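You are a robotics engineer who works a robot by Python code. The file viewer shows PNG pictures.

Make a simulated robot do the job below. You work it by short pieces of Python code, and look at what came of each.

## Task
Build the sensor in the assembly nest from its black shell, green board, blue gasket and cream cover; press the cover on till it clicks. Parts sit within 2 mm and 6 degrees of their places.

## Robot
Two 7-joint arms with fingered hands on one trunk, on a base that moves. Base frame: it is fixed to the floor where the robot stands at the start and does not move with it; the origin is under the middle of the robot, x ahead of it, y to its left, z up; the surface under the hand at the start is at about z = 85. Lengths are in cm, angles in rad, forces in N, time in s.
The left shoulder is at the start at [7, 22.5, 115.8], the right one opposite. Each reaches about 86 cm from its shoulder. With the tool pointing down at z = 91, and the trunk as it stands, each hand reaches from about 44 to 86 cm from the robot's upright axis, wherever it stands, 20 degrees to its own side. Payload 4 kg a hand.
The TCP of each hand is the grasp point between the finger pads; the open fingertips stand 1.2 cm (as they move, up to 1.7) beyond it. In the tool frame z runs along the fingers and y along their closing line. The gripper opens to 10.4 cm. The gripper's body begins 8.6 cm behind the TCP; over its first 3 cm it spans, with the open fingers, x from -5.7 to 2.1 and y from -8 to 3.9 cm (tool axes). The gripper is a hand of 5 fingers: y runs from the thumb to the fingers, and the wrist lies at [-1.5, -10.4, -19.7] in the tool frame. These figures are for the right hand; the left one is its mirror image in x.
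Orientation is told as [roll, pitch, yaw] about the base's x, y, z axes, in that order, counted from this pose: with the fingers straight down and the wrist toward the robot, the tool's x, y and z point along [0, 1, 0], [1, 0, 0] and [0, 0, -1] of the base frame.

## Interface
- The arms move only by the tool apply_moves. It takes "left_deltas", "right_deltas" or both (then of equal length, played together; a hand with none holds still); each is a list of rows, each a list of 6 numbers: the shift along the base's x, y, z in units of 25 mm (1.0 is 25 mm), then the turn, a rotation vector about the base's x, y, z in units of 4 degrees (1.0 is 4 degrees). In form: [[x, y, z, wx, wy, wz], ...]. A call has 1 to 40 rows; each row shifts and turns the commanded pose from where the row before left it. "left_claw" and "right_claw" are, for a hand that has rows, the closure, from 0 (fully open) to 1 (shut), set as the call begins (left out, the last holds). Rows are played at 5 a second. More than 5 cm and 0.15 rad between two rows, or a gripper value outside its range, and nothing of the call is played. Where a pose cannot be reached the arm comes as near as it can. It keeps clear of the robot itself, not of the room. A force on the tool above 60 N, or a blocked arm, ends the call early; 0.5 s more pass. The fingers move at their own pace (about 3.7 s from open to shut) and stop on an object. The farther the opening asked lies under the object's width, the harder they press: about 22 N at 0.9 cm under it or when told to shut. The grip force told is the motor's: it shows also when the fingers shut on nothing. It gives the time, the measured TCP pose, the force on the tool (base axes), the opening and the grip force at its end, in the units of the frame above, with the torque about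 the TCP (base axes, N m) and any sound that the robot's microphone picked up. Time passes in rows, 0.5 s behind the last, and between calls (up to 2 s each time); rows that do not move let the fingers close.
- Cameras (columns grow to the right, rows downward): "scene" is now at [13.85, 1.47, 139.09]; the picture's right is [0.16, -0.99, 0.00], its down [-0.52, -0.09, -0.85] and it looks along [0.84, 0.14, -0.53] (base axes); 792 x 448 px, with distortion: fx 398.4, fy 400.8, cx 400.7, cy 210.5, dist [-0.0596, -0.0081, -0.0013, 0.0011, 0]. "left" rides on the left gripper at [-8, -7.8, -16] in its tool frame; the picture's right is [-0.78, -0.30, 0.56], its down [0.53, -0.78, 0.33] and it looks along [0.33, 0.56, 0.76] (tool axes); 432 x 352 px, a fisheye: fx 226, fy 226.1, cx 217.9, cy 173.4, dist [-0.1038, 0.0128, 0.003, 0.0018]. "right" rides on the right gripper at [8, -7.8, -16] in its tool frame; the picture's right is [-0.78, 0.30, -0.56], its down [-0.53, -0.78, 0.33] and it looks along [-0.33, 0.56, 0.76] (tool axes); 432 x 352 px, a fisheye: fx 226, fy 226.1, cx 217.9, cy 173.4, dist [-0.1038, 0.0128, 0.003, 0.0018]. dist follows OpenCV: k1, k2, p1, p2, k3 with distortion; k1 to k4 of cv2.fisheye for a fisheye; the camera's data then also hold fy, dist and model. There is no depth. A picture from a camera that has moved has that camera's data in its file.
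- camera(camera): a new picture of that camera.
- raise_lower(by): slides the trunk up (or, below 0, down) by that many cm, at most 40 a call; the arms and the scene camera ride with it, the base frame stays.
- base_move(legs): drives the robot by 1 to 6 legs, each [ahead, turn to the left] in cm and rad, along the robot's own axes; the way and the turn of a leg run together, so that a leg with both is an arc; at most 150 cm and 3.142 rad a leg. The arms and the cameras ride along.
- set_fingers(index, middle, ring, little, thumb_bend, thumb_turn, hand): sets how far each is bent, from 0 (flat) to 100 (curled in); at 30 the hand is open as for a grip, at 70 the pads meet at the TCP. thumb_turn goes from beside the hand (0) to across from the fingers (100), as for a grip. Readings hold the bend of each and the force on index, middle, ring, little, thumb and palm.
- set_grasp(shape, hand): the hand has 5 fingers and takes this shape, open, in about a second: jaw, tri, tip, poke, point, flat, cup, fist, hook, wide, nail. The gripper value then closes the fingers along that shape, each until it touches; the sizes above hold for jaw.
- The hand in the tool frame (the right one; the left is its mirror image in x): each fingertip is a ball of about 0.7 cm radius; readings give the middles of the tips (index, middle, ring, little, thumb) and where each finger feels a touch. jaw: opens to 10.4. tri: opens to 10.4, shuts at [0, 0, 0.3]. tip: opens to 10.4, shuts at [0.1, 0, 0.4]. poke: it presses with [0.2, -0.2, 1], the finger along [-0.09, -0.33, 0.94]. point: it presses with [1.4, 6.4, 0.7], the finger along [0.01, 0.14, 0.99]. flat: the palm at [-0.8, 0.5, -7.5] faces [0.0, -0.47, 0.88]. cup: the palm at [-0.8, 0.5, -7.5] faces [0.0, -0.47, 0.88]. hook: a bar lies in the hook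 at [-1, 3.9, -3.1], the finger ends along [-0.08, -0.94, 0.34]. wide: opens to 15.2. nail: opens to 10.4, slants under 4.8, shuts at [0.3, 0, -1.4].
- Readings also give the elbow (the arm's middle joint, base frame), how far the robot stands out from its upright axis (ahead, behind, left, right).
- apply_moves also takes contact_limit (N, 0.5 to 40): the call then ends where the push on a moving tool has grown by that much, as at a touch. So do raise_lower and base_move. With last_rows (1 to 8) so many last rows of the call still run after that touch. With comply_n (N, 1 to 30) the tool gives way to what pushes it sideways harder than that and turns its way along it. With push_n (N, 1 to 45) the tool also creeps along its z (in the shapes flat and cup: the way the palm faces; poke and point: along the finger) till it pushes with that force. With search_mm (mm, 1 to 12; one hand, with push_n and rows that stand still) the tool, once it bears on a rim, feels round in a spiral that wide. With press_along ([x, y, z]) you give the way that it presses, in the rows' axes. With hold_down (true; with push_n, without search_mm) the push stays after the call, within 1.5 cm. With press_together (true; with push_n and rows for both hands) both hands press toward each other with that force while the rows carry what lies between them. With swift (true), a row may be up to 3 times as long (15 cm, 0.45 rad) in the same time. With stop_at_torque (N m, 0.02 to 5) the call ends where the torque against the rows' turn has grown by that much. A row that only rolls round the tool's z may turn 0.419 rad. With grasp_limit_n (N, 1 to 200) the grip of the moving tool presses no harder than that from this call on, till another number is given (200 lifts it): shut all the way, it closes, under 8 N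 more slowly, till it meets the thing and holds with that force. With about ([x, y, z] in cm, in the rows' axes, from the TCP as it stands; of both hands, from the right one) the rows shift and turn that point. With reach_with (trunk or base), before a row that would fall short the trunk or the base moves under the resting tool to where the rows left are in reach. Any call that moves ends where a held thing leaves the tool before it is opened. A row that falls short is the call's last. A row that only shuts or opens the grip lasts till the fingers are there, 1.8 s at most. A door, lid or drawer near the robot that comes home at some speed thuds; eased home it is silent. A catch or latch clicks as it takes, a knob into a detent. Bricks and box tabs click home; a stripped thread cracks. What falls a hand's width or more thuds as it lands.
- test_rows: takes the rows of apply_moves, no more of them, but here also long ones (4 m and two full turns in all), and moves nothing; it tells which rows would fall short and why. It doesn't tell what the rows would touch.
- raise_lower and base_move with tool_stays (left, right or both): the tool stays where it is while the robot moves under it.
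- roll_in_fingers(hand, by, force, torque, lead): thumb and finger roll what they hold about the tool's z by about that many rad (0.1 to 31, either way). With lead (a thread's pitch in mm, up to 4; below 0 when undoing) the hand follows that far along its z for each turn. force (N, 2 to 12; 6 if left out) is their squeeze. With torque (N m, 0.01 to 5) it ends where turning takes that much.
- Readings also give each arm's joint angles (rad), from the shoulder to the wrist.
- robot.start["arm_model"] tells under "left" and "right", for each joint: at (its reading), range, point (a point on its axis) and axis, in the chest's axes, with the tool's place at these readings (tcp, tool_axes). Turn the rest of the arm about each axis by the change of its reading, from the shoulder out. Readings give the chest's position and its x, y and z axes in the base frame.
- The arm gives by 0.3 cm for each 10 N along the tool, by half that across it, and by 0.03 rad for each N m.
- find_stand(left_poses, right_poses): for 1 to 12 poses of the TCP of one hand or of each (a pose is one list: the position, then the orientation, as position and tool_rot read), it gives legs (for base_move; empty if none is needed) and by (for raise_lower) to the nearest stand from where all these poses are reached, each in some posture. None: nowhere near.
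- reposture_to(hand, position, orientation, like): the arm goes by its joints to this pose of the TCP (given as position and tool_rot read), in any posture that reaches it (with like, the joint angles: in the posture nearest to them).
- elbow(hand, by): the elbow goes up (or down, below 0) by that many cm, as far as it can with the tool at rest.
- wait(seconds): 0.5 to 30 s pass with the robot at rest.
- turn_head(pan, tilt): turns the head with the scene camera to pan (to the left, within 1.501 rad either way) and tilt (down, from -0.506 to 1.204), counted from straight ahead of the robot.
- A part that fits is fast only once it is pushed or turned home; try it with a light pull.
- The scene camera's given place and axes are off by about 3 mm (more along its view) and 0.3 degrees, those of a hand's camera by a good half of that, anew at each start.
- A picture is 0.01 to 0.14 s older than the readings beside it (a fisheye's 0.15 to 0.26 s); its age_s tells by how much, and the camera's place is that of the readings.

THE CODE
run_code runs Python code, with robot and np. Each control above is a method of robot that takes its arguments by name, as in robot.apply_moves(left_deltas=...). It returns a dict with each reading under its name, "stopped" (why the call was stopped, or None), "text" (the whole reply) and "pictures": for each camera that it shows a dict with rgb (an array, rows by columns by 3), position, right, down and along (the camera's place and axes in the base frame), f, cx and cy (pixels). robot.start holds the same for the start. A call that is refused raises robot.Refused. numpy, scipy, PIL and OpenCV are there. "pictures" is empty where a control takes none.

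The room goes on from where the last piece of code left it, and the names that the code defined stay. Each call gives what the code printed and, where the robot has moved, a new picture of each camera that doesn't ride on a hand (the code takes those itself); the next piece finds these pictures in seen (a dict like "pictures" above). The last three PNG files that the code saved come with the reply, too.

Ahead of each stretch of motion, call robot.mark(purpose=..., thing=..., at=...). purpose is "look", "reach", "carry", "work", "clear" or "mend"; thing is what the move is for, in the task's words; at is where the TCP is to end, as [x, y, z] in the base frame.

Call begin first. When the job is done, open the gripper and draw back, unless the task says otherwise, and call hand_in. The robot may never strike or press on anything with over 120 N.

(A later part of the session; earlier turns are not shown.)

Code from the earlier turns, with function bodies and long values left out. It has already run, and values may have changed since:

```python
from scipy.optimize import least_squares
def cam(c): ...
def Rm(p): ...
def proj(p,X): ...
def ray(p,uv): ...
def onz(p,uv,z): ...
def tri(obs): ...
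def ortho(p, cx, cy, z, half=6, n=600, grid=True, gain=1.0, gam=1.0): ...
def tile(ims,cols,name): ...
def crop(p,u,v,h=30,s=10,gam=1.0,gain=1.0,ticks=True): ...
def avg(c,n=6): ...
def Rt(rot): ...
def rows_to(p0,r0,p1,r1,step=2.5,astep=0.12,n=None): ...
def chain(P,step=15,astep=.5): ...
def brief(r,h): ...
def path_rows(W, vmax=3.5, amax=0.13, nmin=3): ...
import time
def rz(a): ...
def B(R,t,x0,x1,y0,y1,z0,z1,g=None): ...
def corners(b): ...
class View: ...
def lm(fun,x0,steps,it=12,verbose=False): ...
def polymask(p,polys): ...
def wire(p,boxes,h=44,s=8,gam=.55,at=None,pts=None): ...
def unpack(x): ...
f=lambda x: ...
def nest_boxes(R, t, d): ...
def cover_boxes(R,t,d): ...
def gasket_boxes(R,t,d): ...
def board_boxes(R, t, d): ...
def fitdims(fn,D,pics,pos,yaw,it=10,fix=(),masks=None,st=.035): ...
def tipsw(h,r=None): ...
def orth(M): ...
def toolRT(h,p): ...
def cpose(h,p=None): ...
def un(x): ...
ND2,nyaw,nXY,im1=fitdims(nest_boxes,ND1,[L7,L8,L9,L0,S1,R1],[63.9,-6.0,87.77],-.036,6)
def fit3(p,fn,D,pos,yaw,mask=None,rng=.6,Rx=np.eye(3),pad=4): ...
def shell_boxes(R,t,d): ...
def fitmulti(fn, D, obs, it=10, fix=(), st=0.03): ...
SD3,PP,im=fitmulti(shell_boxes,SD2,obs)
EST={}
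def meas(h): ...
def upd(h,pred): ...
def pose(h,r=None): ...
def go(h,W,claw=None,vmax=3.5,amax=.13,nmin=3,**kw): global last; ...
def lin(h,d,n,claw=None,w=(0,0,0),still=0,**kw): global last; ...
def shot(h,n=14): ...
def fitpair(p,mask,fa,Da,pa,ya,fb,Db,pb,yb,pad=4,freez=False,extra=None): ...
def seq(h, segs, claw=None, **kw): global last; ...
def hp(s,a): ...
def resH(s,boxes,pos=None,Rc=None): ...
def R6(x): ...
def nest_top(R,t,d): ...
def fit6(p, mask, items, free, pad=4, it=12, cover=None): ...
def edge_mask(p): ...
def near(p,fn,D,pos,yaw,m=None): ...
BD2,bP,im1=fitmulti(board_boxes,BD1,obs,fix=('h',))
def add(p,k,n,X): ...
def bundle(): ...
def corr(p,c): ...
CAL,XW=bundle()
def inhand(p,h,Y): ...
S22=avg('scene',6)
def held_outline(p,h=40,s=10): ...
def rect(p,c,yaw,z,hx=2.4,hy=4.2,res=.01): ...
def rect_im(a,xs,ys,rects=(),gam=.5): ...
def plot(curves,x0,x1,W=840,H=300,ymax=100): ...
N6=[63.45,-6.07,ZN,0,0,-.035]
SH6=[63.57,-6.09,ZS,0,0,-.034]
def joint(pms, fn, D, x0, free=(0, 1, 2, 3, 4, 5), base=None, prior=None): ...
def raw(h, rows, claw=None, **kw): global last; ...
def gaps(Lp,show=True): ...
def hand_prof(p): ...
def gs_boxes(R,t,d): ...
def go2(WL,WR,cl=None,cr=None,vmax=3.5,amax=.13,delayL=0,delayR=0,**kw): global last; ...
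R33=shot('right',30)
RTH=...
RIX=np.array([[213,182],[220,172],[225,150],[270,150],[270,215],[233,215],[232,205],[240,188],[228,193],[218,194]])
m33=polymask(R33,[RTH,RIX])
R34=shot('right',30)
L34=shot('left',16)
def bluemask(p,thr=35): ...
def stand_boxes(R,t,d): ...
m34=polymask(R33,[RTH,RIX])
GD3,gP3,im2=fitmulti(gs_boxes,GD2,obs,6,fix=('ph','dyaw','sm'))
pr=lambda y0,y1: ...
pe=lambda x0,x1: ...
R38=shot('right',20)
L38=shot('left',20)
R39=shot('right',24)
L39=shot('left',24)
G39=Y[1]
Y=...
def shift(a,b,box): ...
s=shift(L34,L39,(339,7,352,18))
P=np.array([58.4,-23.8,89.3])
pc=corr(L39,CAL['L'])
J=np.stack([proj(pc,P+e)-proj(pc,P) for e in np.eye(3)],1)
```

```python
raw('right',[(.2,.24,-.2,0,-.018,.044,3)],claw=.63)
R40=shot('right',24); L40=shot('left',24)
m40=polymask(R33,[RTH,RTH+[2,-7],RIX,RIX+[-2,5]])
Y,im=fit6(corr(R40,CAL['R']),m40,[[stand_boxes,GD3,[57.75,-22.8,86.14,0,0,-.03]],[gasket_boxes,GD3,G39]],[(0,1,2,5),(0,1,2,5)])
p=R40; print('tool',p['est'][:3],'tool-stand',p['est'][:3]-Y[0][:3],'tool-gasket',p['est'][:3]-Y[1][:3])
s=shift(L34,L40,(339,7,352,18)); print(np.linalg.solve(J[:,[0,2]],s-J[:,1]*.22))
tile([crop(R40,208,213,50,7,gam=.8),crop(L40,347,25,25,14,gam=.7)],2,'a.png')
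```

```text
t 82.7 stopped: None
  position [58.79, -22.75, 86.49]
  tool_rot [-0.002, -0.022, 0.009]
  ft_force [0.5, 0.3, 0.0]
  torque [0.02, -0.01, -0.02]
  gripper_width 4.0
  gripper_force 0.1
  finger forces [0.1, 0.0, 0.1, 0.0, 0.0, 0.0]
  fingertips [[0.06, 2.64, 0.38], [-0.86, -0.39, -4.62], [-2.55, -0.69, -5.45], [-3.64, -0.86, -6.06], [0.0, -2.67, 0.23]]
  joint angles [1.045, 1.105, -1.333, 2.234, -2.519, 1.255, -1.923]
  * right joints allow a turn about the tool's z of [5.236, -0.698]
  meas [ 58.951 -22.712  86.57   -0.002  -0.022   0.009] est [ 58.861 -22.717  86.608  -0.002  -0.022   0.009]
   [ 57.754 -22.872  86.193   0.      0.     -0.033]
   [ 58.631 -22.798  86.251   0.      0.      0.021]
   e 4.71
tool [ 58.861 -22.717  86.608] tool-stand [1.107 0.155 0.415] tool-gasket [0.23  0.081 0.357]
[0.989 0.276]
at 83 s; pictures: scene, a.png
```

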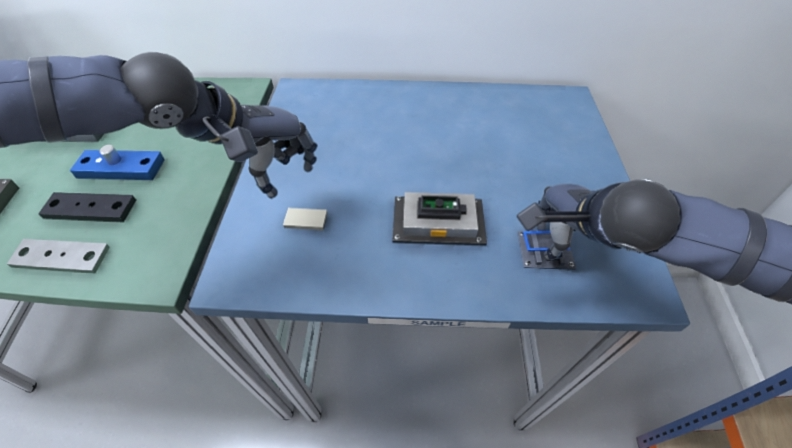

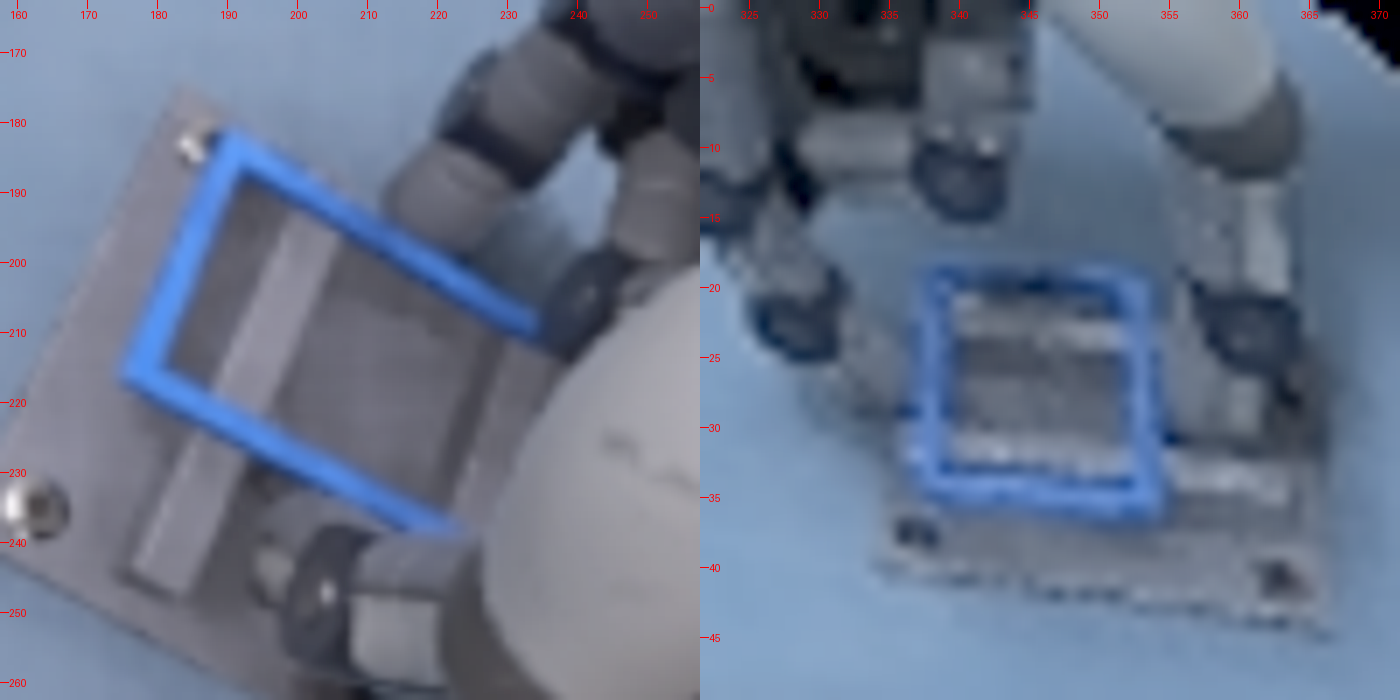

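```python
raw('right',[(-.1,-.05,.12,0,0,0,1)])
lin('right',[0,0,0],2,claw=.71,grasp_limit_n=3)
R41=shot('right',24); L41=shot('left',24)
Y,im=fit6(corr(R41,CAL['R']),m40,[[stand_boxes,GD3,[57.75,-22.8,86.14,0,0,-.03]],[gasket_boxes,GD3,G39]],[(0,1,2,5),(0,1,2,3,4,5)])
p=R41; print('tool',p['est'][:3],'tool-stand',p['est'][:3]-Y[0][:3],'tool-gasket',p['est'][:3]-Y[1][:3])
s=shift(L34,L41,(339,7,352,18)); print(np.linalg.solve(J[:,[0,2]],s-J[:,1]*.2))
tile([crop(R41,208,213,50,7,gam=.8),crop(L41,347,25,25,14,gam=.7)],2,'a.png')
```

```text
t 83.2 stopped: None
  position [58.73, -22.67, 86.82]
  tool_rot [-0.002, -0.023, 0.005]
  ft_force [0.1, 0.3, 0.6]
  torque [0.01, 0.01, -0.02]
  gripper_width 4.05
  gripper_force 0.0
  finger forces [0.1, 0.1, 0.0, 0.1, 0.1, 0.0]
  fingertips [[0.06, 2.64, 0.38], [-0.86, -0.39, -4.62], [-2.55, -0.69, -5.45], [-3.64, -0.86, -6.06], [0.0, -2.67, 0.23]]
  joint angles [1.047, 1.108, -1.332, 2.241, -2.517, 1.258, -1.922]
  * right joints allow a turn about the tool's z of [5.236, -0.698]
  meas [ 58.739 -22.641  86.763  -0.002  -0.022   0.007] est [ 58.751 -22.711  86.744  -0.002  -0.022   0.007]
t 84.3 stopped: None
  position [58.74, -22.68, 86.82]
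  tool_rot [-0.002, -0.023, 0.005]
  ft_force [-0.4, 0.6, 0.1]
  torque [-0.03, -0.03, 0.0]
  gripper_width 3.46
  gripper_force 2.9
  finger forces [2.5, 0.1, 0.1, 0.1, 2.6, 0.0]
  fingertips [[0.06, 2.32, 0.41], [-0.93, -0.34, -5.29], [-2.5, -0.68, -5.96], [-3.57, -0.84, -6.55], [0.01, -2.45, 0.27]]
  joint angles [1.047, 1.108, -1.332, 2.241, -2.517, 1.258, -1.922]
  * left_mean force [-0.19, -0.05, 0.23]
  * right_mean force [0.1, 0.14, -0.13]
  * right_touch [[0.01, 1.81, 0.43], None, None, None, [0.02, -1.82, 0.35]]
  * right joints allow a turn about the tool's z of [5.236, -0.698]
  meas [ 58.753 -22.653  86.763  -0.002  -0.022   0.007] est [ 58.752 -22.684  86.752  -0.002  -0.022   0.007]
   [ 57.786 -22.788  86.277   0.      0.     -0.028]
   [ 58.613 -22.785  86.226   0.001  -0.009   0.024]
   e 4.86
tool [ 58.752 -22.684  86.752] tool-stand [0.966 0.103 0.475] tool-gasket [0.139 0.101 0.526]
[0.727 0.601]
at 84 s; pictures: scene, a.png
```

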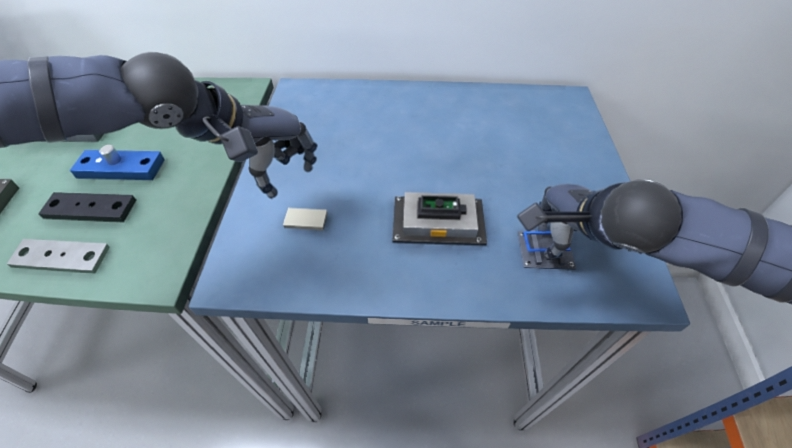

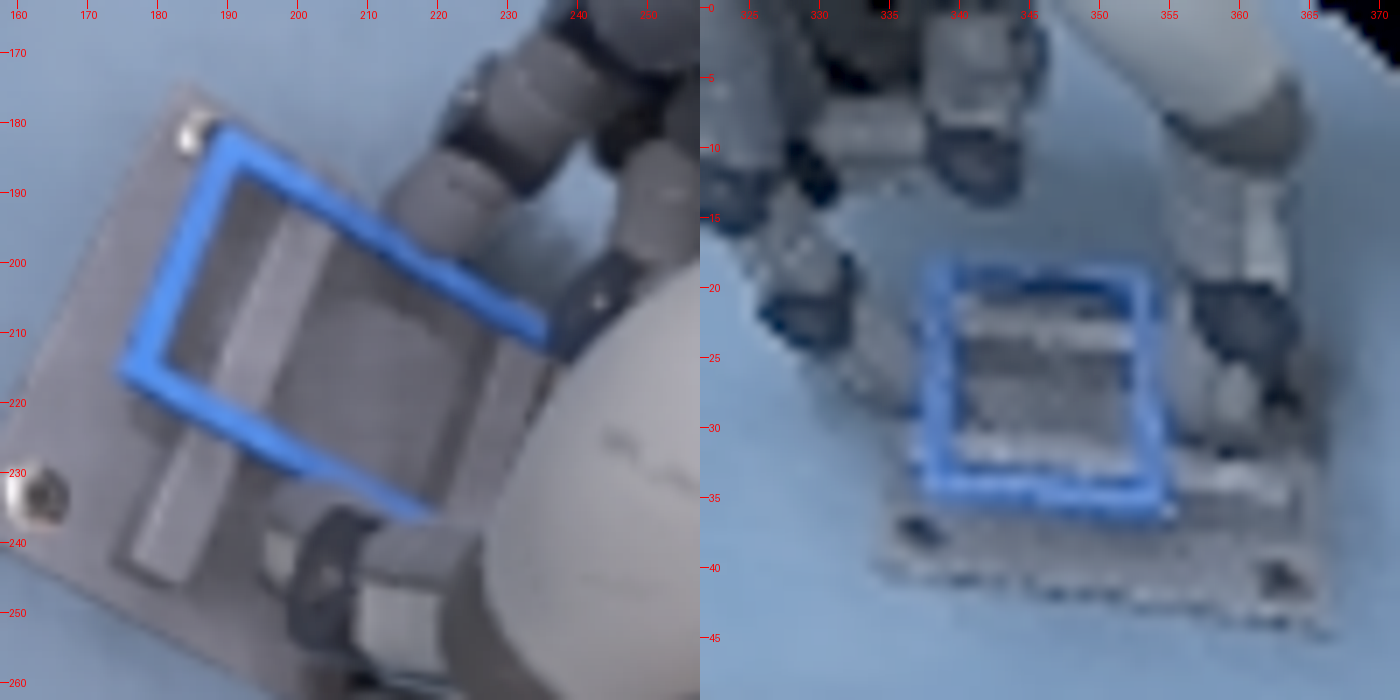

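```python
robot.mark(purpose='carry',thing='blue gasket',at=[63.5,-6.1,89.3])
lin('right',[0,0,1.0],2)
R42=shot('right',24); L42=shot('left',20)
for p in (R41,R42):
    q=p['est']; Y,im=fit6(corr(p,CAL['R']),m40,[[stand_boxes,GD3,[57.75,-22.8,86.2,0,0,-.03]],[gasket_boxes,GD3,[q[0]-.12,q[1]-.1,q[2]-.53,0,0,.02]]],[(0,1),(0,1,3,4,5)]); print(inhand(p,'right',Y[1]))
# the shell as the right camera sees it from here
Y,im=fit6(corr(R42,CAL['R']),edge_mask(R42),[[nest_boxes,ND2,N6],[shell_boxes,SD3,SH6],[board_boxes,BD2,[63.52,-6.05,88.56,0,0,-.03]]],[(0,1,5),(0,1,5),(0,1)])
tile([crop(R42,208,213,50,7,gam=.8),crop(L42,347,25,25,14,gam=.7)]+im,2,'a.png')
```

```text
t 85.2 stopped: None
  position [58.59, -22.73, 87.81]
  tool_rot [-0.001, -0.023, 0.007]
  ft_force [0.3, 0.3, -0.1]
  torque [-0.01, 0.01, -0.02]
  gripper_width 3.17
  gripper_force 2.4
  finger forces [2.9, 0.0, 0.0, 0.0, 2.9, 0.0]
  fingertips [[0.06, 2.32, 0.41], [-0.93, -0.34, -5.29], [-2.52, -0.76, -6.19], [-3.64, -0.69, -6.57], [0.01, -2.45, 0.27]]
  joint angles [1.066, 1.114, -1.318, 2.251, -2.487, 1.274, -1.932]
  * right_touch [[0.02, 1.7, 0.46], None, None, None, [-0.01, -1.84, 0.26]]
  * right joints allow a turn about the tool's z of [5.236, -0.698]
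  meas [ 58.665 -22.706  87.799  -0.001  -0.023   0.008] est [ 58.713 -22.694  87.773  -0.001  -0.023   0.008]
   [ 57.803 -22.816  86.2     0.      0.     -0.03 ]
   [ 58.616 -22.785  86.222   0.002  -0.01    0.024]
   e 4.86
(array([-0.099, -0.148,  0.527]), array([0.004, 0.011, 0.018]))
   [ 57.79  -22.818  86.2     0.      0.     -0.03 ]
   [ 58.568 -22.739  87.243   0.029  -0.024   0.042]
   e 4.77
(array([-0.043, -0.158,  0.527]), array([ 0.031, -0.001,  0.034]))
   [63.451 -6.059 87.92   0.     0.    -0.033]
   [63.637 -6.05  87.36   0.     0.    -0.027]
   [63.569 -6.073 88.56   0.     0.    -0.03 ]
   e 6.19
at 85 s; pictures: scene, a.png
```

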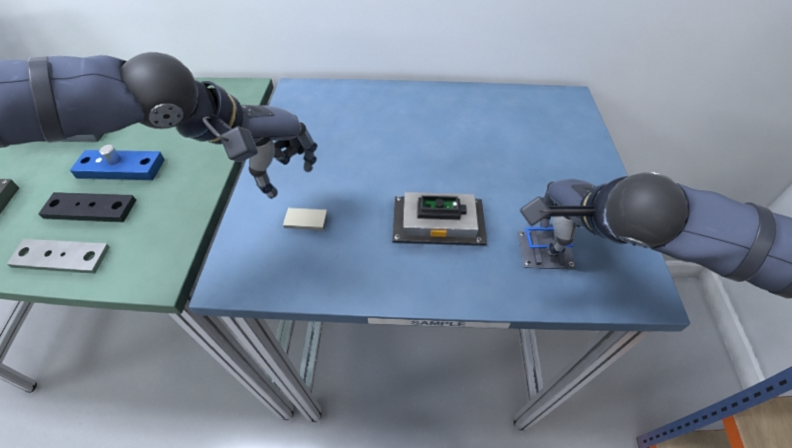

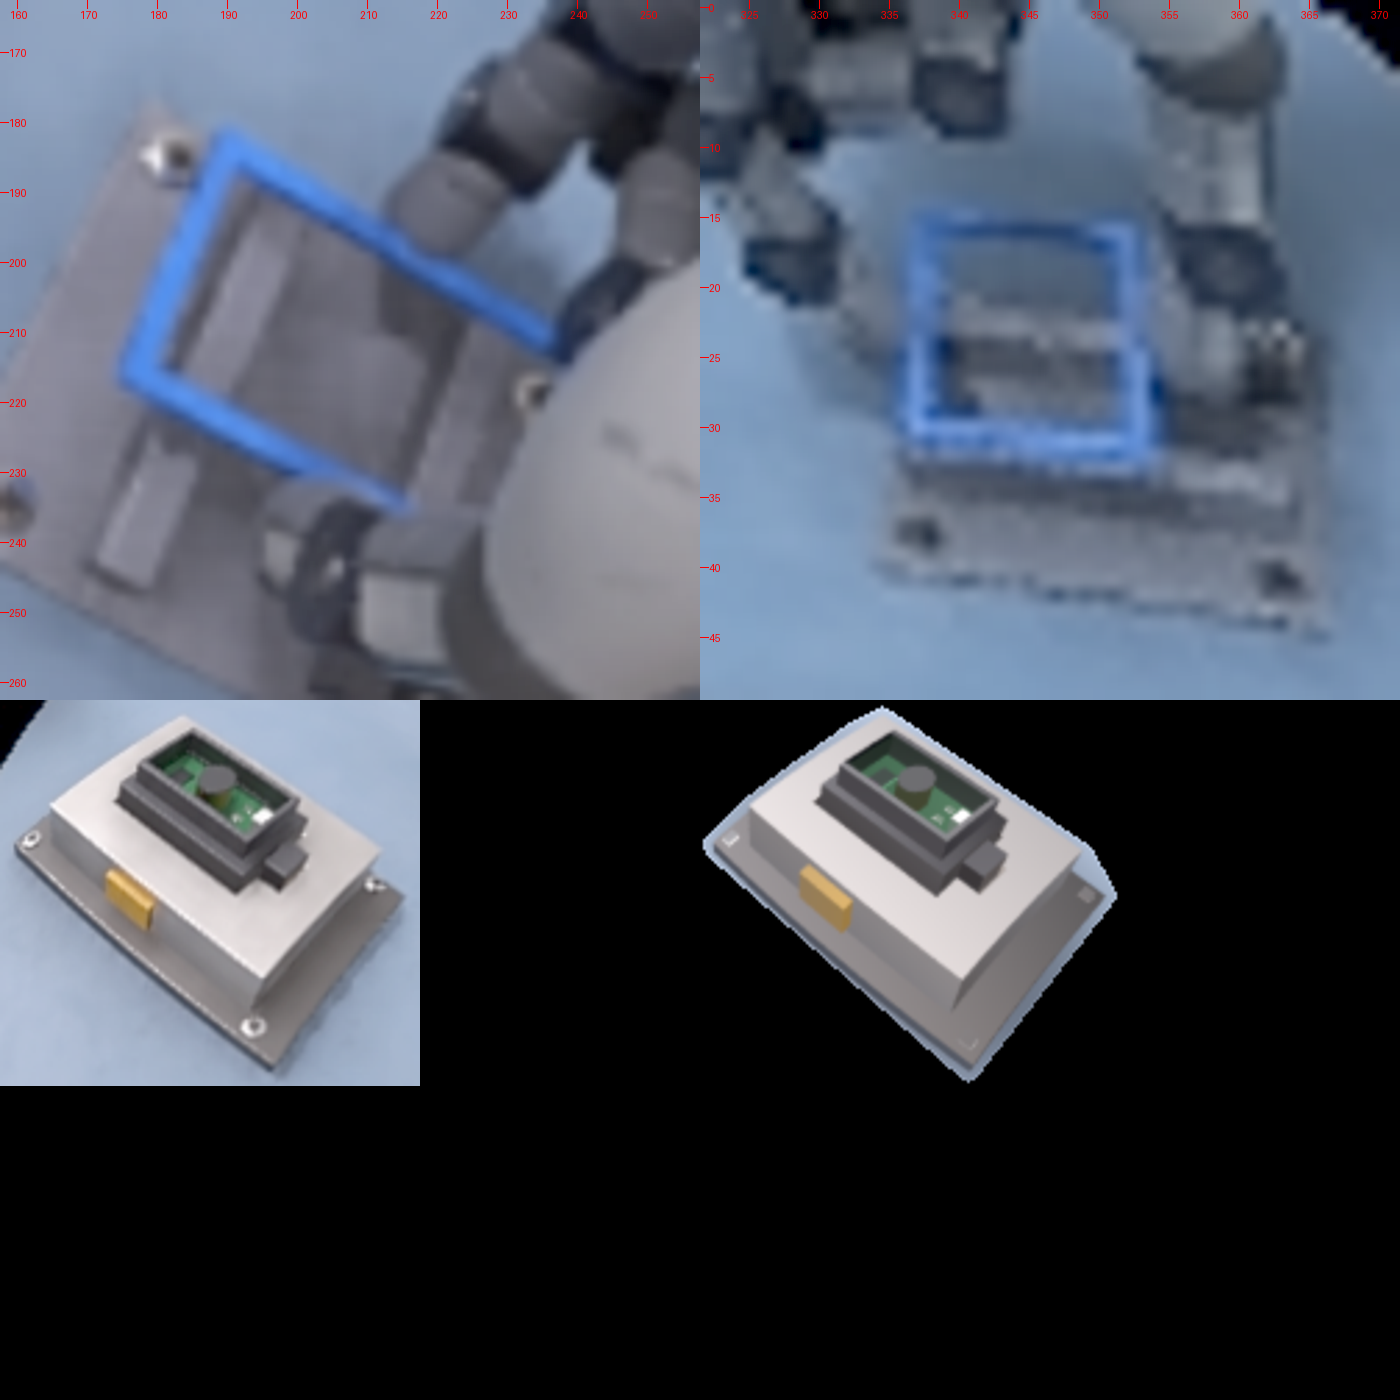

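```python
q=pose('right')
go('right',[[q[0],q[1]+1,91.8,0,-.02,0],[63.74,-6.6,92.2,0,-.015,-.055],[63.74,-5.99,90.6,0,-.015,-.055]],vmax=1.8)
R43=shot('right',30); L43=shot('left',20); S43=avg('scene',6)
tile([crop(R43,205,213,50,7,gam=.7),crop(L43,*proj(L43,[63.6,-6.1,89.5]),32,11,gam=.6),crop(S43,438,203,35,10,gam=.6)],2,'a.png')
```

```text
14 rows
t 88.5 stopped: None
  position [63.6, -6.09, 90.63]
  tool_rot [0.004, -0.012, -0.051]
  ft_force [0.0, 0.4, 0.0]
  torque [-0.01, -0.01, -0.01]
  gripper_width 3.2
  gripper_force 2.5
  finger forces [3.1, 0.0, 0.0, 0.0, 3.1, 0.0]
  fingertips [[-0.02, 2.41, 0.33], [-0.93, -0.34, -5.29], [-2.52, -0.76, -6.19], [-3.64, -0.69, -6.57], [0.01, -2.45, 0.27]]
  joint angles [1.229, 0.52, -1.37, 1.969, -2.489, 1.606, -1.745]
  * right_touch [[-0.07, 1.83, 0.42], None, None, None, [-0.11, -1.78, 0.32]]
  * right joints allow a turn about the tool's z of [5.061, -1.047]
  meas [63.774 -6.068 90.584  0.003 -0.013 -0.05 ] est [63.755 -6.025 90.593  0.003 -0.013 -0.05 ]
at 88 s; pictures: scene, a.png
```

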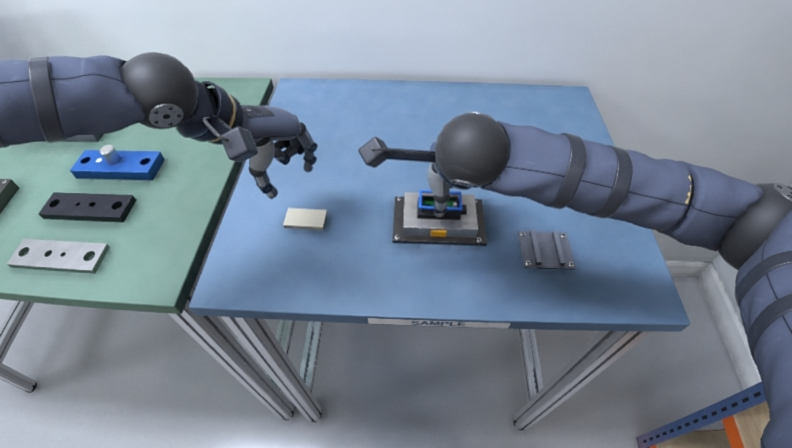

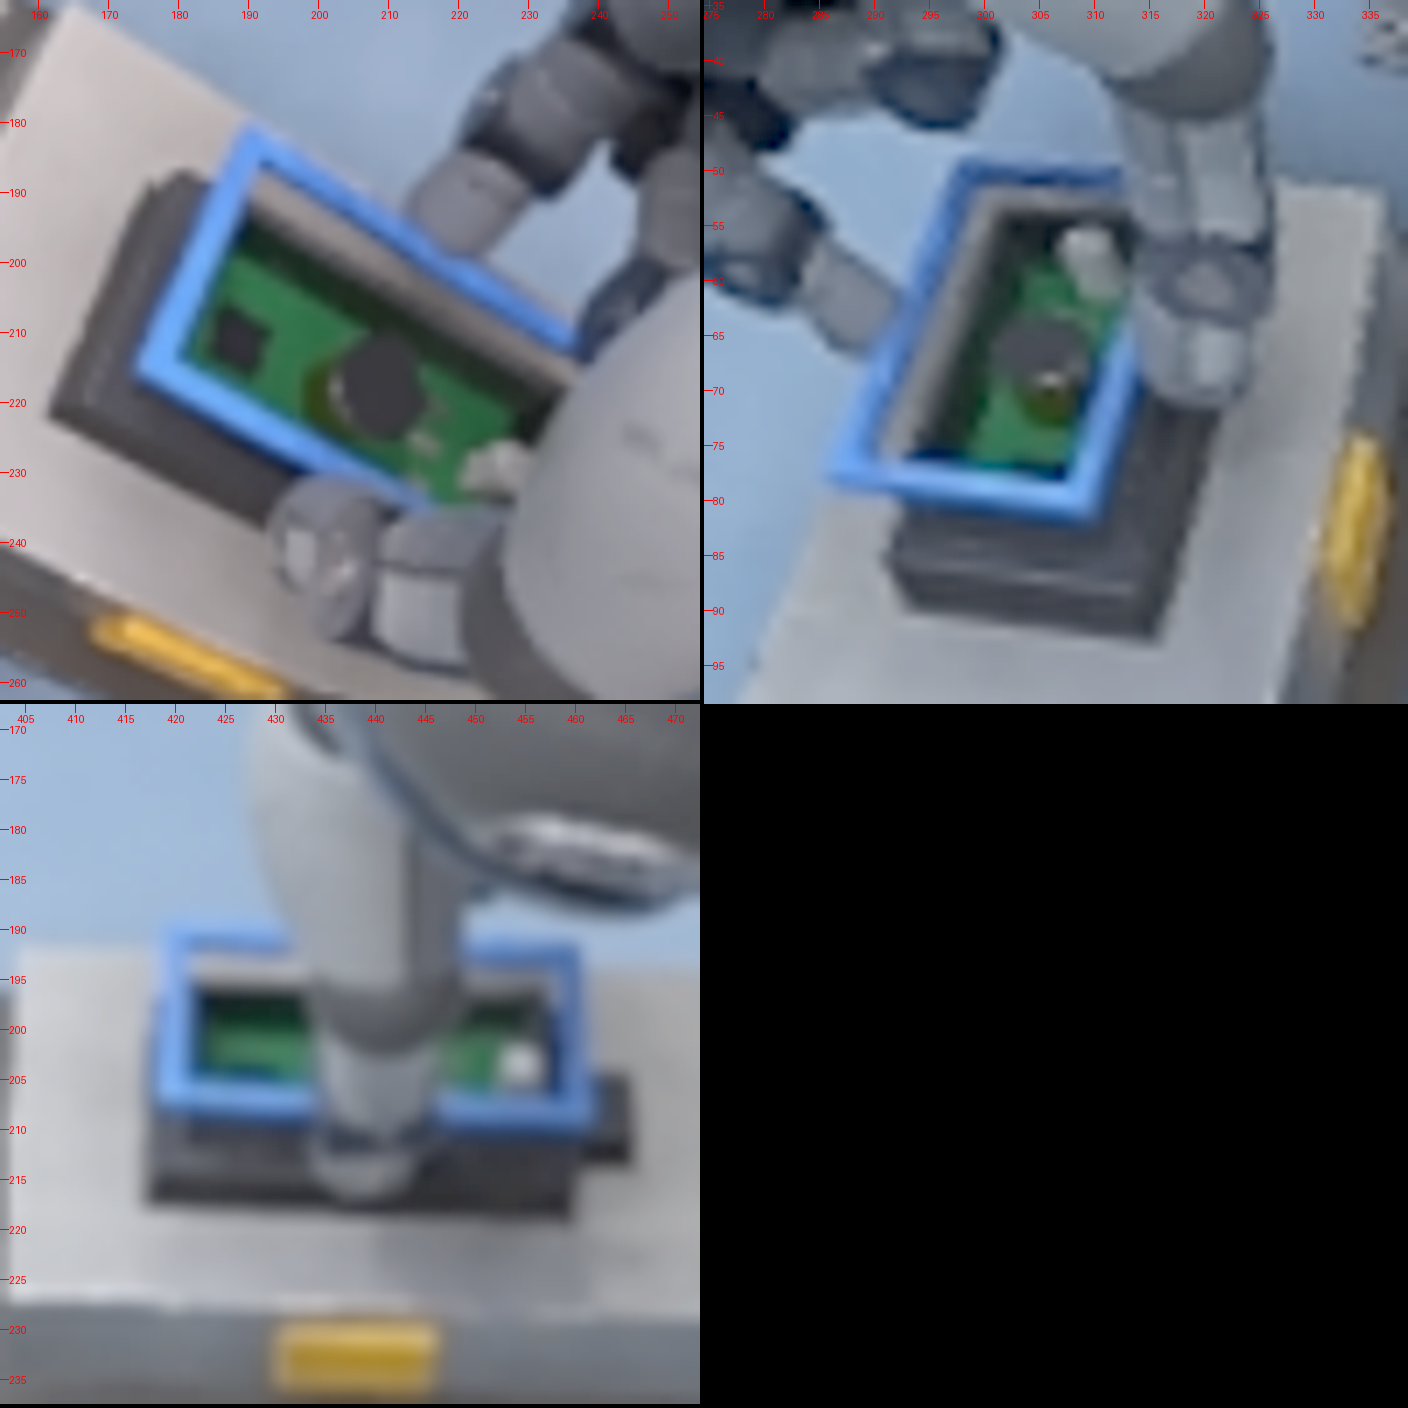

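```python
BASE=[b[:4]+('n'+b[4],) for b in nest_boxes(R6(N6),N6[:3],ND2)[:9]]+shell_boxes(R6(SH6),SH6[:3],SD3)+[b[:4]+('b'+b[4],) for b in board_boxes(rz(-.028),[63.53,-6.06,88.56],BD2)]
mR=polymask(R33,[RTH,np.array([[192,236],[197,229],[204,229],[210,234],[228,233],[228,262],[200,256],[193,247]]),np.array([[212,193],[214,183],[225,160],[270,150],[270,215],[236,215],[237,203],[243,190],[230,195],[222,200],[216,198]])])
mL=polymask(R33,[np.array([[310,30],[330,30],[327,65],[323,72.5],[314,72],[312,55]]),np.array([[270,30],[303,30],[302,44],[298,47.5],[283,49],[287,54],[293,61],[290,68],[284,66],[270,63]])])
mS=polymask(S22,[np.array([[425,165],[480,165],[480,189],[450,188],[450,200],[447,212],[444,217.5],[435,217.5],[432,212],[432,196]])])
pms=[(corr(R43,CAL['R']),mR),(corr(L43,CAL['L']),mL),(corr(S43,CAL['S']),mS)]
t0=time.time()
x,im=joint(pms,gasket_boxes,GD3,[63.6,-6.15,90.07,0,0,-.03],base=BASE)
for pm in pms: joint([pm],gasket_boxes,GD3,x,free=(0,1,5),base=BASE)
print(time.time()-t0); tile(im,4,'a.png'); G43=x
```

```text
rel [ 0.129 -0.068  2.549  0.011 -0.042 -0.015] shifts [ 0.001 -0.04  -0.011 -0.139 -0.031  0.067] e 5.389
rel [ 0.133 -0.076  2.549  0.011 -0.042 -0.012] shifts [-0.002 -0.04 ] e 5.14
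rel [ 0.142 -0.057  2.549  0.011 -0.042 -0.014] shifts [-0.01  -0.133] e 6.377
rel [ 0.055 -0.023  2.549  0.011 -0.042 -0.025] shifts [-0.048  0.083] e 4.388
26.107306241989136
at 88 s; pictures: a.png
```

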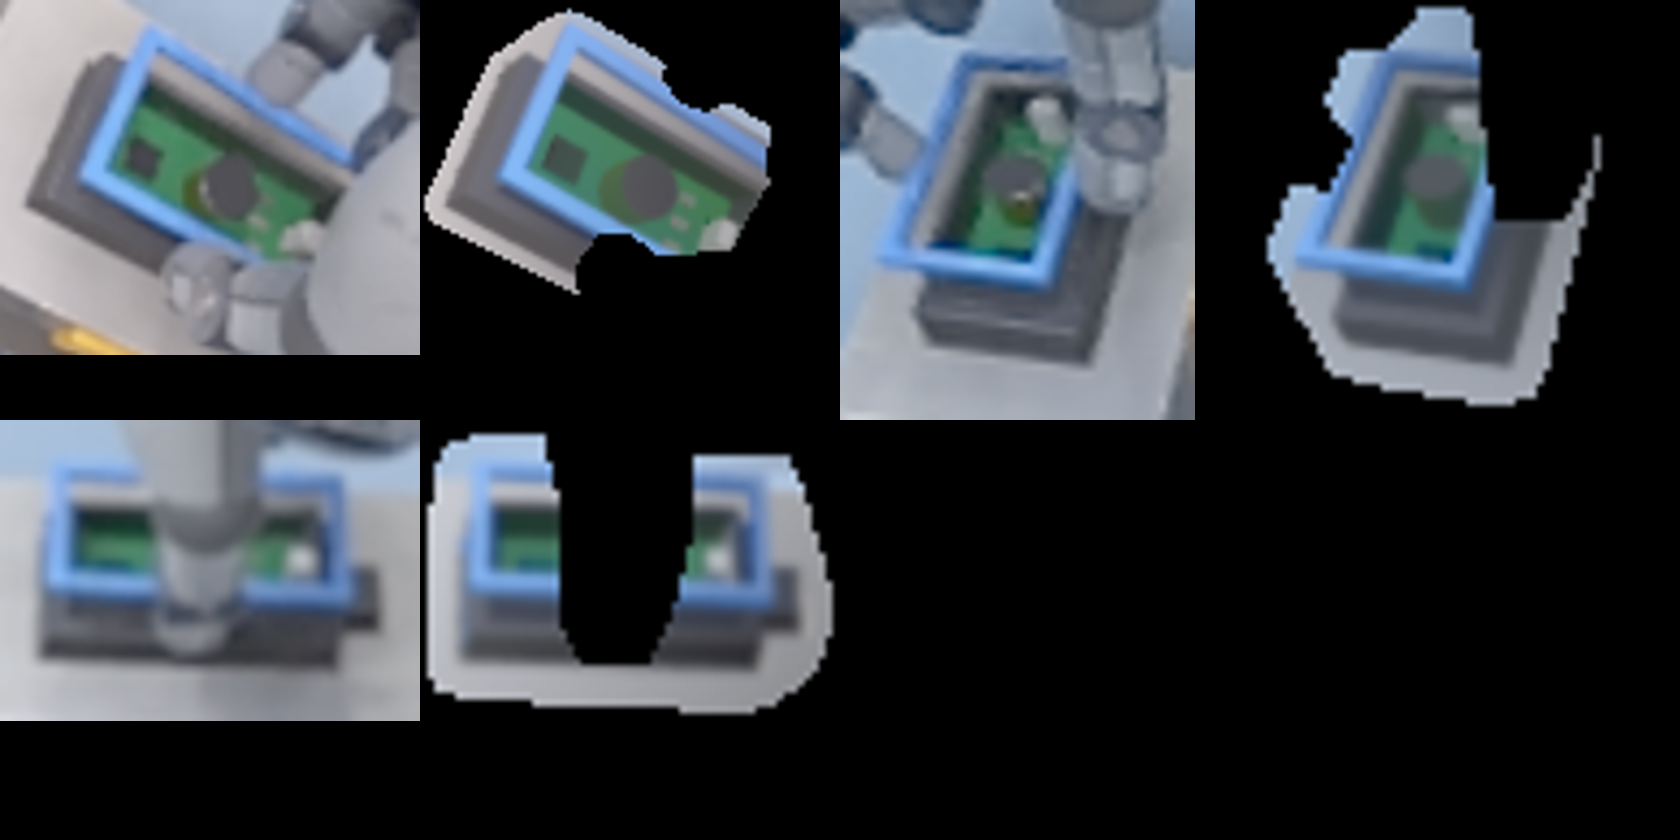

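```python
raw('right',[(.11,.04,-.1,-.008,.15,.015,2),(0,0,-.26,0,0,0,2)],contact_limit=2.5)
R44=shot('right',30); L44=shot('left',20); S44=avg('scene',6)
tile([crop(R44,205,213,50,7,gam=.7),crop(L44,*proj(L44,[63.6,-6.1,89.5]),32,11,gam=.6),crop(S44,438,203,35,10,gam=.6)],2,'a.png')
pms=[(corr(R44,CAL['R']),mR),(corr(L44,CAL['L']),mL|np.roll(mL,(2,1),(0,1))|np.roll(mL,-3,1)),(corr(S44,CAL['S']),mS)]
x,im=joint(pms,gasket_boxes,GD3,[63.7,-6.1,89.58,0,.1,-.034],base=BASE)
for pm in pms: joint([pm],gasket_boxes,GD3,x,free=(0,1,5),base=BASE)
```

```text
t 89.6 stopped: None
  position [63.81, -6.13, 90.24]
  tool_rot [-0.013, 0.137, -0.04]
  ft_force [-0.3, 0.4, 0.1]
  torque [0.01, 0.0, -0.01]
  gripper_width 3.19
  gripper_force 3.0
  finger forces [3.1, 0.0, 0.1, 0.0, 3.0, 0.1]
  fingertips [[-0.02, 2.41, 0.33], [-0.93, -0.34, -5.29], [-2.52, -0.76, -6.19], [-3.64, -0.69, -6.57], [0.01, -2.45, 0.27]]
  joint angles [1.25, 0.487, -1.335, 1.855, -2.32, 1.614, -1.841]
  * right_touch [[-0.04, 1.86, 0.34], None, None, None, [0.08, -1.86, 0.3]]
  * right joints allow a turn about the tool's z of [5.236, -0.873]
  meas [63.886 -6.093 90.253 -0.014  0.138 -0.04 ] est [63.875 -6.034 90.242 -0.014  0.138 -0.04 ]
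rel [ 0.16  -0.072  2.226 -0.01   0.125 -0.004] shifts [ 0.032 -0.02  -0.01  -0.13  -0.049  0.061] e 5.165
rel [ 0.171 -0.08   2.226 -0.01   0.125 -0.003] shifts [ 0.036 -0.023] e 4.831
rel [ 0.165 -0.094  2.226 -0.01   0.125  0.001] shifts [-0.015 -0.134] e 6.44
rel [ 0.1    0.027  2.226 -0.01   0.125 -0.012] shifts [-0.051  0.081] e 4.215
at 90 s; pictures: scene, a.png
```

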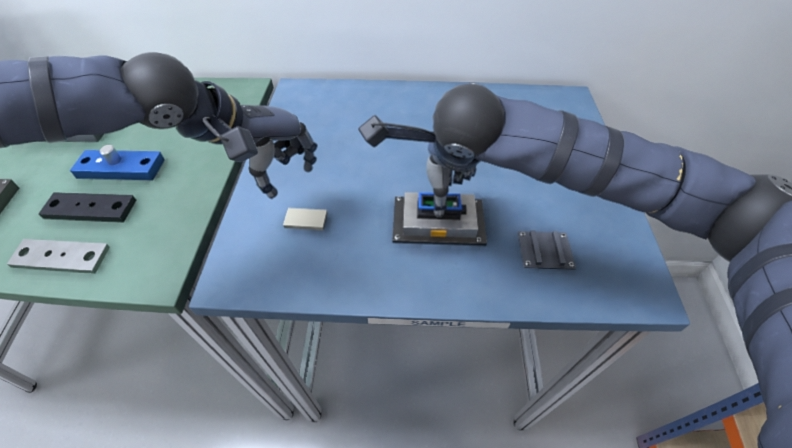

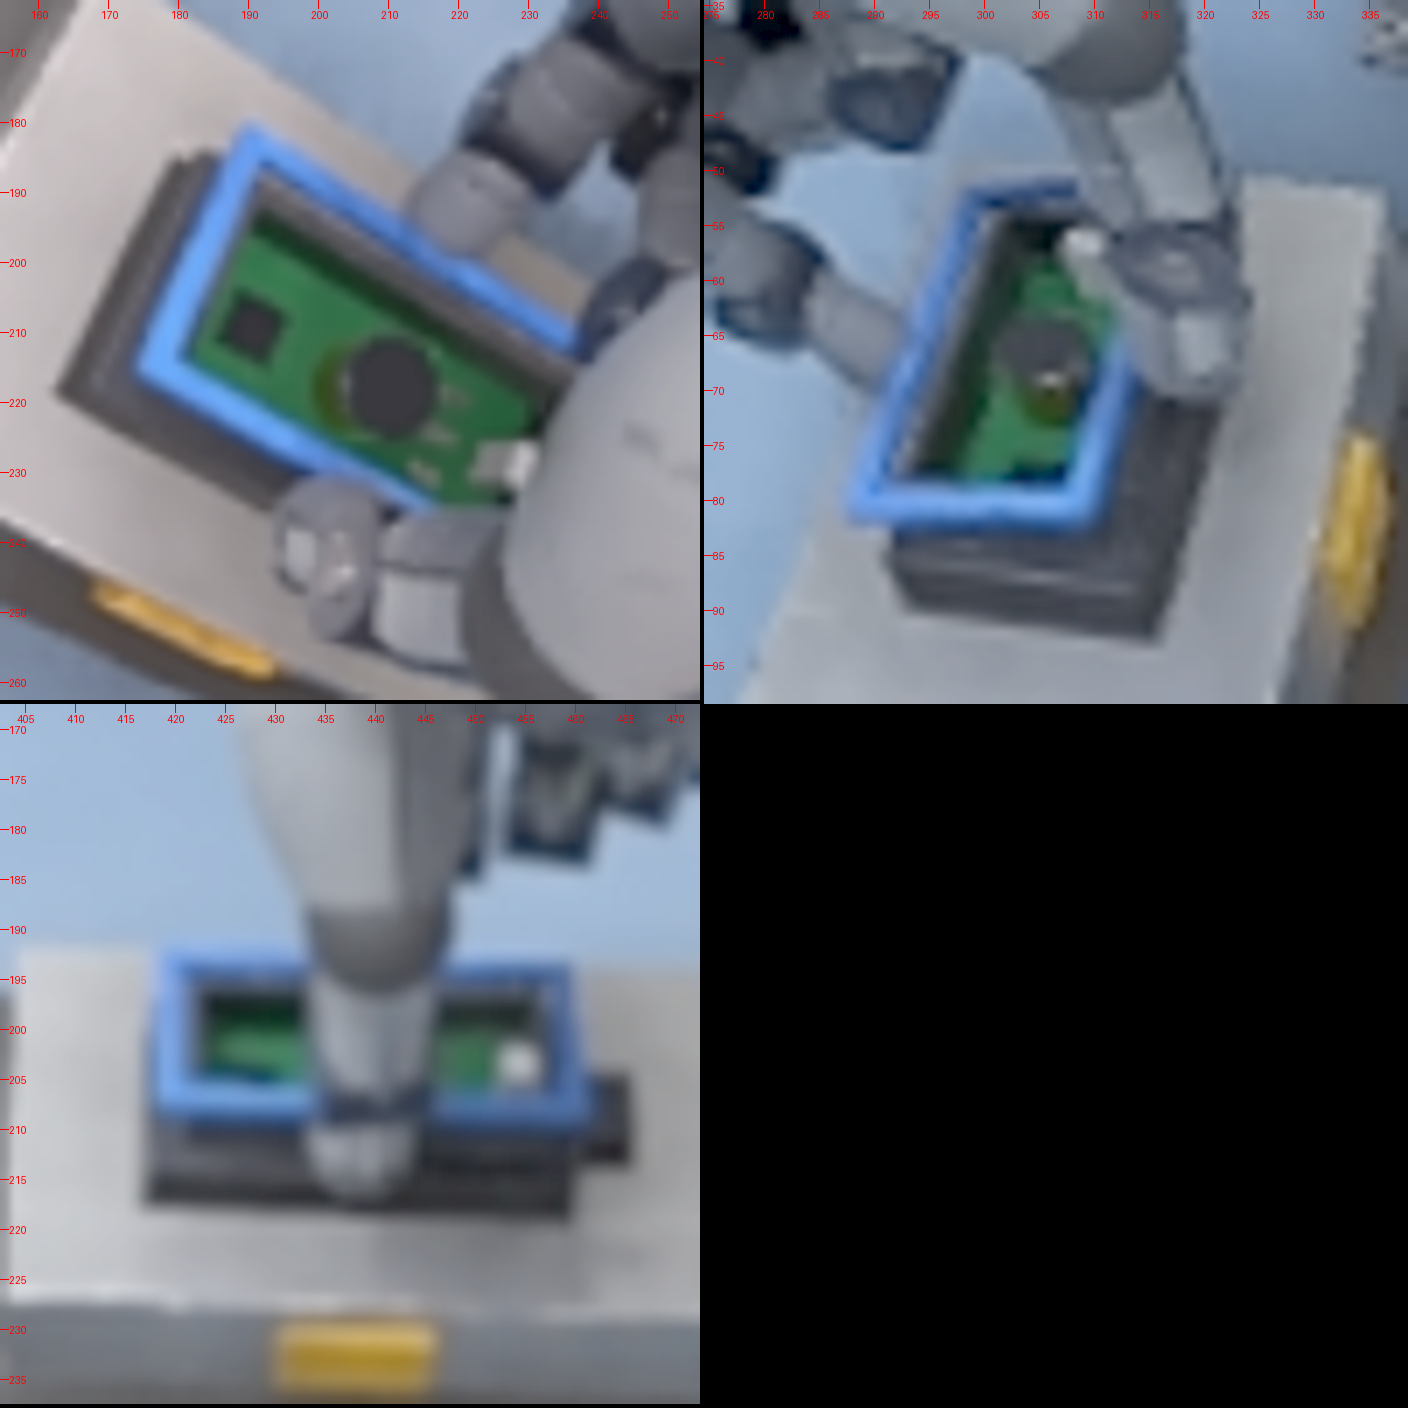

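```python
raw('right',[(0,.02,-.09,0,0,0,1),(-.18,0,0,0,0,0,2)],contact_limit=2.5)
R45=shot('right',30); L45=shot('left',24); S45=avg('scene',8)
def diffim(a,b,u,v,h,s):
    d=dict(a); d['rgb']=np.clip(128+4*(b['rgb'].astype(int)-a['rgb'].astype(int)),0,255).astype(np.uint8); return crop(d,u,v,h,s)
tile([crop(R45,205,213,50,7,gam=.7),crop(L45,307,66,32,11,gam=.6),diffim(S44,S45,438,203,35,10),diffim(R44,R45,205,213,50,7)],2,'a.png')
mL2=mL|np.roll(mL,(2,1),(0,1))|np.roll(mL,-4,1)|np.roll(mL,4,0)
pms=[(corr(R45,CAL['R']),mR),(corr(L45,CAL['L']),mL2),(corr(S45,CAL['S']),mS)]
x,im=joint(pms,gasket_boxes,GD3,[63.55,-6.1,89.56,0,.12,-.034],base=BASE)
for pm in pms: joint([pm],gasket_boxes,GD3,x,free=(0,1,5),base=BASE)
```

```text
t 90.7 stopped: None
  position [63.72, -5.94, 90.07]
  tool_rot [-0.013, 0.136, -0.04]
  ft_force [-0.5, 0.7, 0.1]
  torque [0.03, 0.01, -0.01]
  gripper_width 3.19
  gripper_force 3.5
  finger forces [3.2, 0.0, 0.1, 0.1, 3.2, 0.1]
  fingertips [[-0.02, 2.41, 0.33], [-0.93, -0.34, -5.29], [-2.52, -0.76, -6.19], [-3.64, -0.69, -6.57], [0.01, -2.45, 0.27]]
  joint angles [1.248, 0.489, -1.337, 1.862, -2.321, 1.614, -1.836]
  * right_touch [[0.01, 1.72, 0.36], None, None, None, [-0.02, -1.81, 0.28]]
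  * right joints allow a turn about the tool's z of [5.236, -0.873]
  meas [63.749 -6.011 90.135 -0.014  0.137 -0.039] est [63.719 -6.013 90.145 -0.014  0.137 -0.039]
rel [0.043 0.037 2.171 0.022 0.121 0.005] shifts [ 0.075  0.025 -0.014 -0.119 -0.034  0.08 ] e 4.908
rel [0.045 0.042 2.171 0.022 0.121 0.003] shifts [0.076 0.027] e 4.531
rel [0.056 0.006 2.171 0.022 0.121 0.01 ] shifts [-0.006 -0.144] e 5.861
rel [-0.049  0.068  2.171  0.022  0.121  0.009] shifts [-0.046  0.075] e 4.344
at 91 s; pictures: scene, a.png
```

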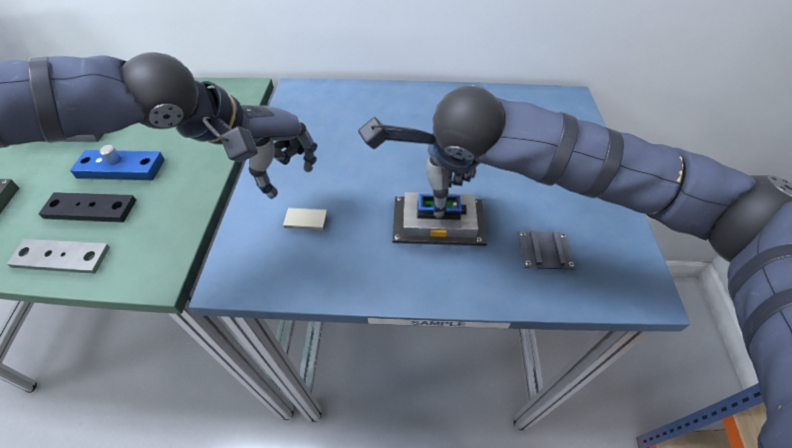

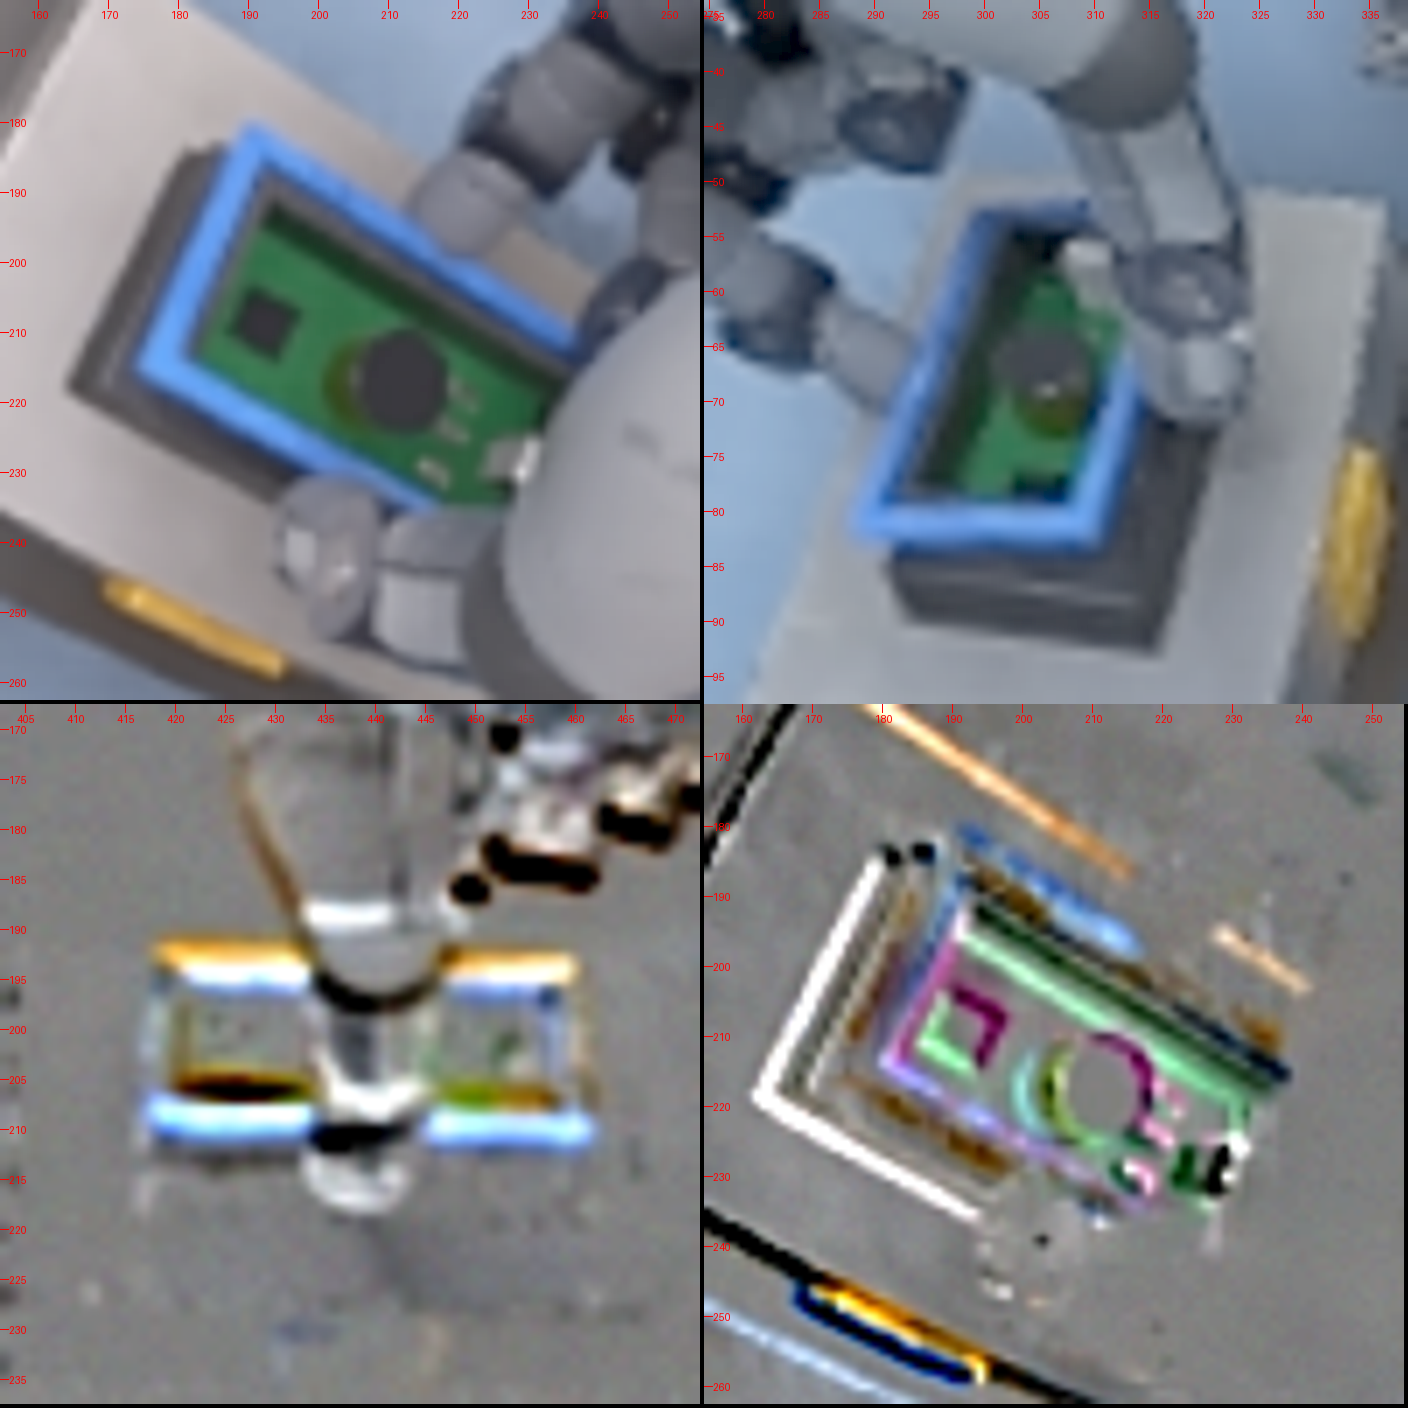

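```python
raw('right',[(-.05,-.02,-.02,0,0,0,1),(-.03,0,-.25,0,-.06,0,2),(-.01,0,-.25,0,-.06,0,2),(0,0,-.42,0,0,0,4)],contact_limit=2.2)
R46=shot('right',30); L46=shot('left',24); S46=avg('scene',8)
tile([crop(R46,205,213,50,7,gam=.7),crop(L46,307,66,32,11,gam=.6),crop(S46,438,203,35,10,gam=.6)],2,'a.png')
```

```text
t 93.3 stopped: stopped in row 9 (right hand): the force on the tool changed by as much as was asked; the commanded pose now lies on the row's line, as far along as the tool got
  position [63.61, -6.0, 89.29]
  tool_rot [-0.009, 0.018, -0.041]
  ft_force [0.1, -0.3, 1.6]
  torque [-0.05, -0.04, -0.01]
  gripper_width 3.24
  gripper_force 3.0
  finger forces [3.1, 0.1, 0.0, 0.0, 3.3, 0.0]
  fingertips [[-0.03, 2.3, 0.41], [-0.93, -0.34, -5.29], [-2.52, -0.76, -6.19], [-3.64, -0.69, -6.57], [0.01, -2.45, 0.27]]
  joint angles [1.223, 0.513, -1.384, 1.944, -2.47, 1.59, -1.759]
  * right_touch [[0.04, 1.75, 0.35], None, None, None, [0.09, -1.86, 0.48]]
  * right joints allow a turn about the tool's z of [5.061, -1.047]
  * stopped in row 9 (right hand) the force on the tool changed by as much as was asked; the commanded pose now lies on the row's line, as far along as the tool got
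  meas [63.647 -5.957 89.344 -0.009  0.019 -0.039] est [63.647 -5.957 89.344 -0.009  0.019 -0.039]
at 93 s; pictures: scene, a.png
```

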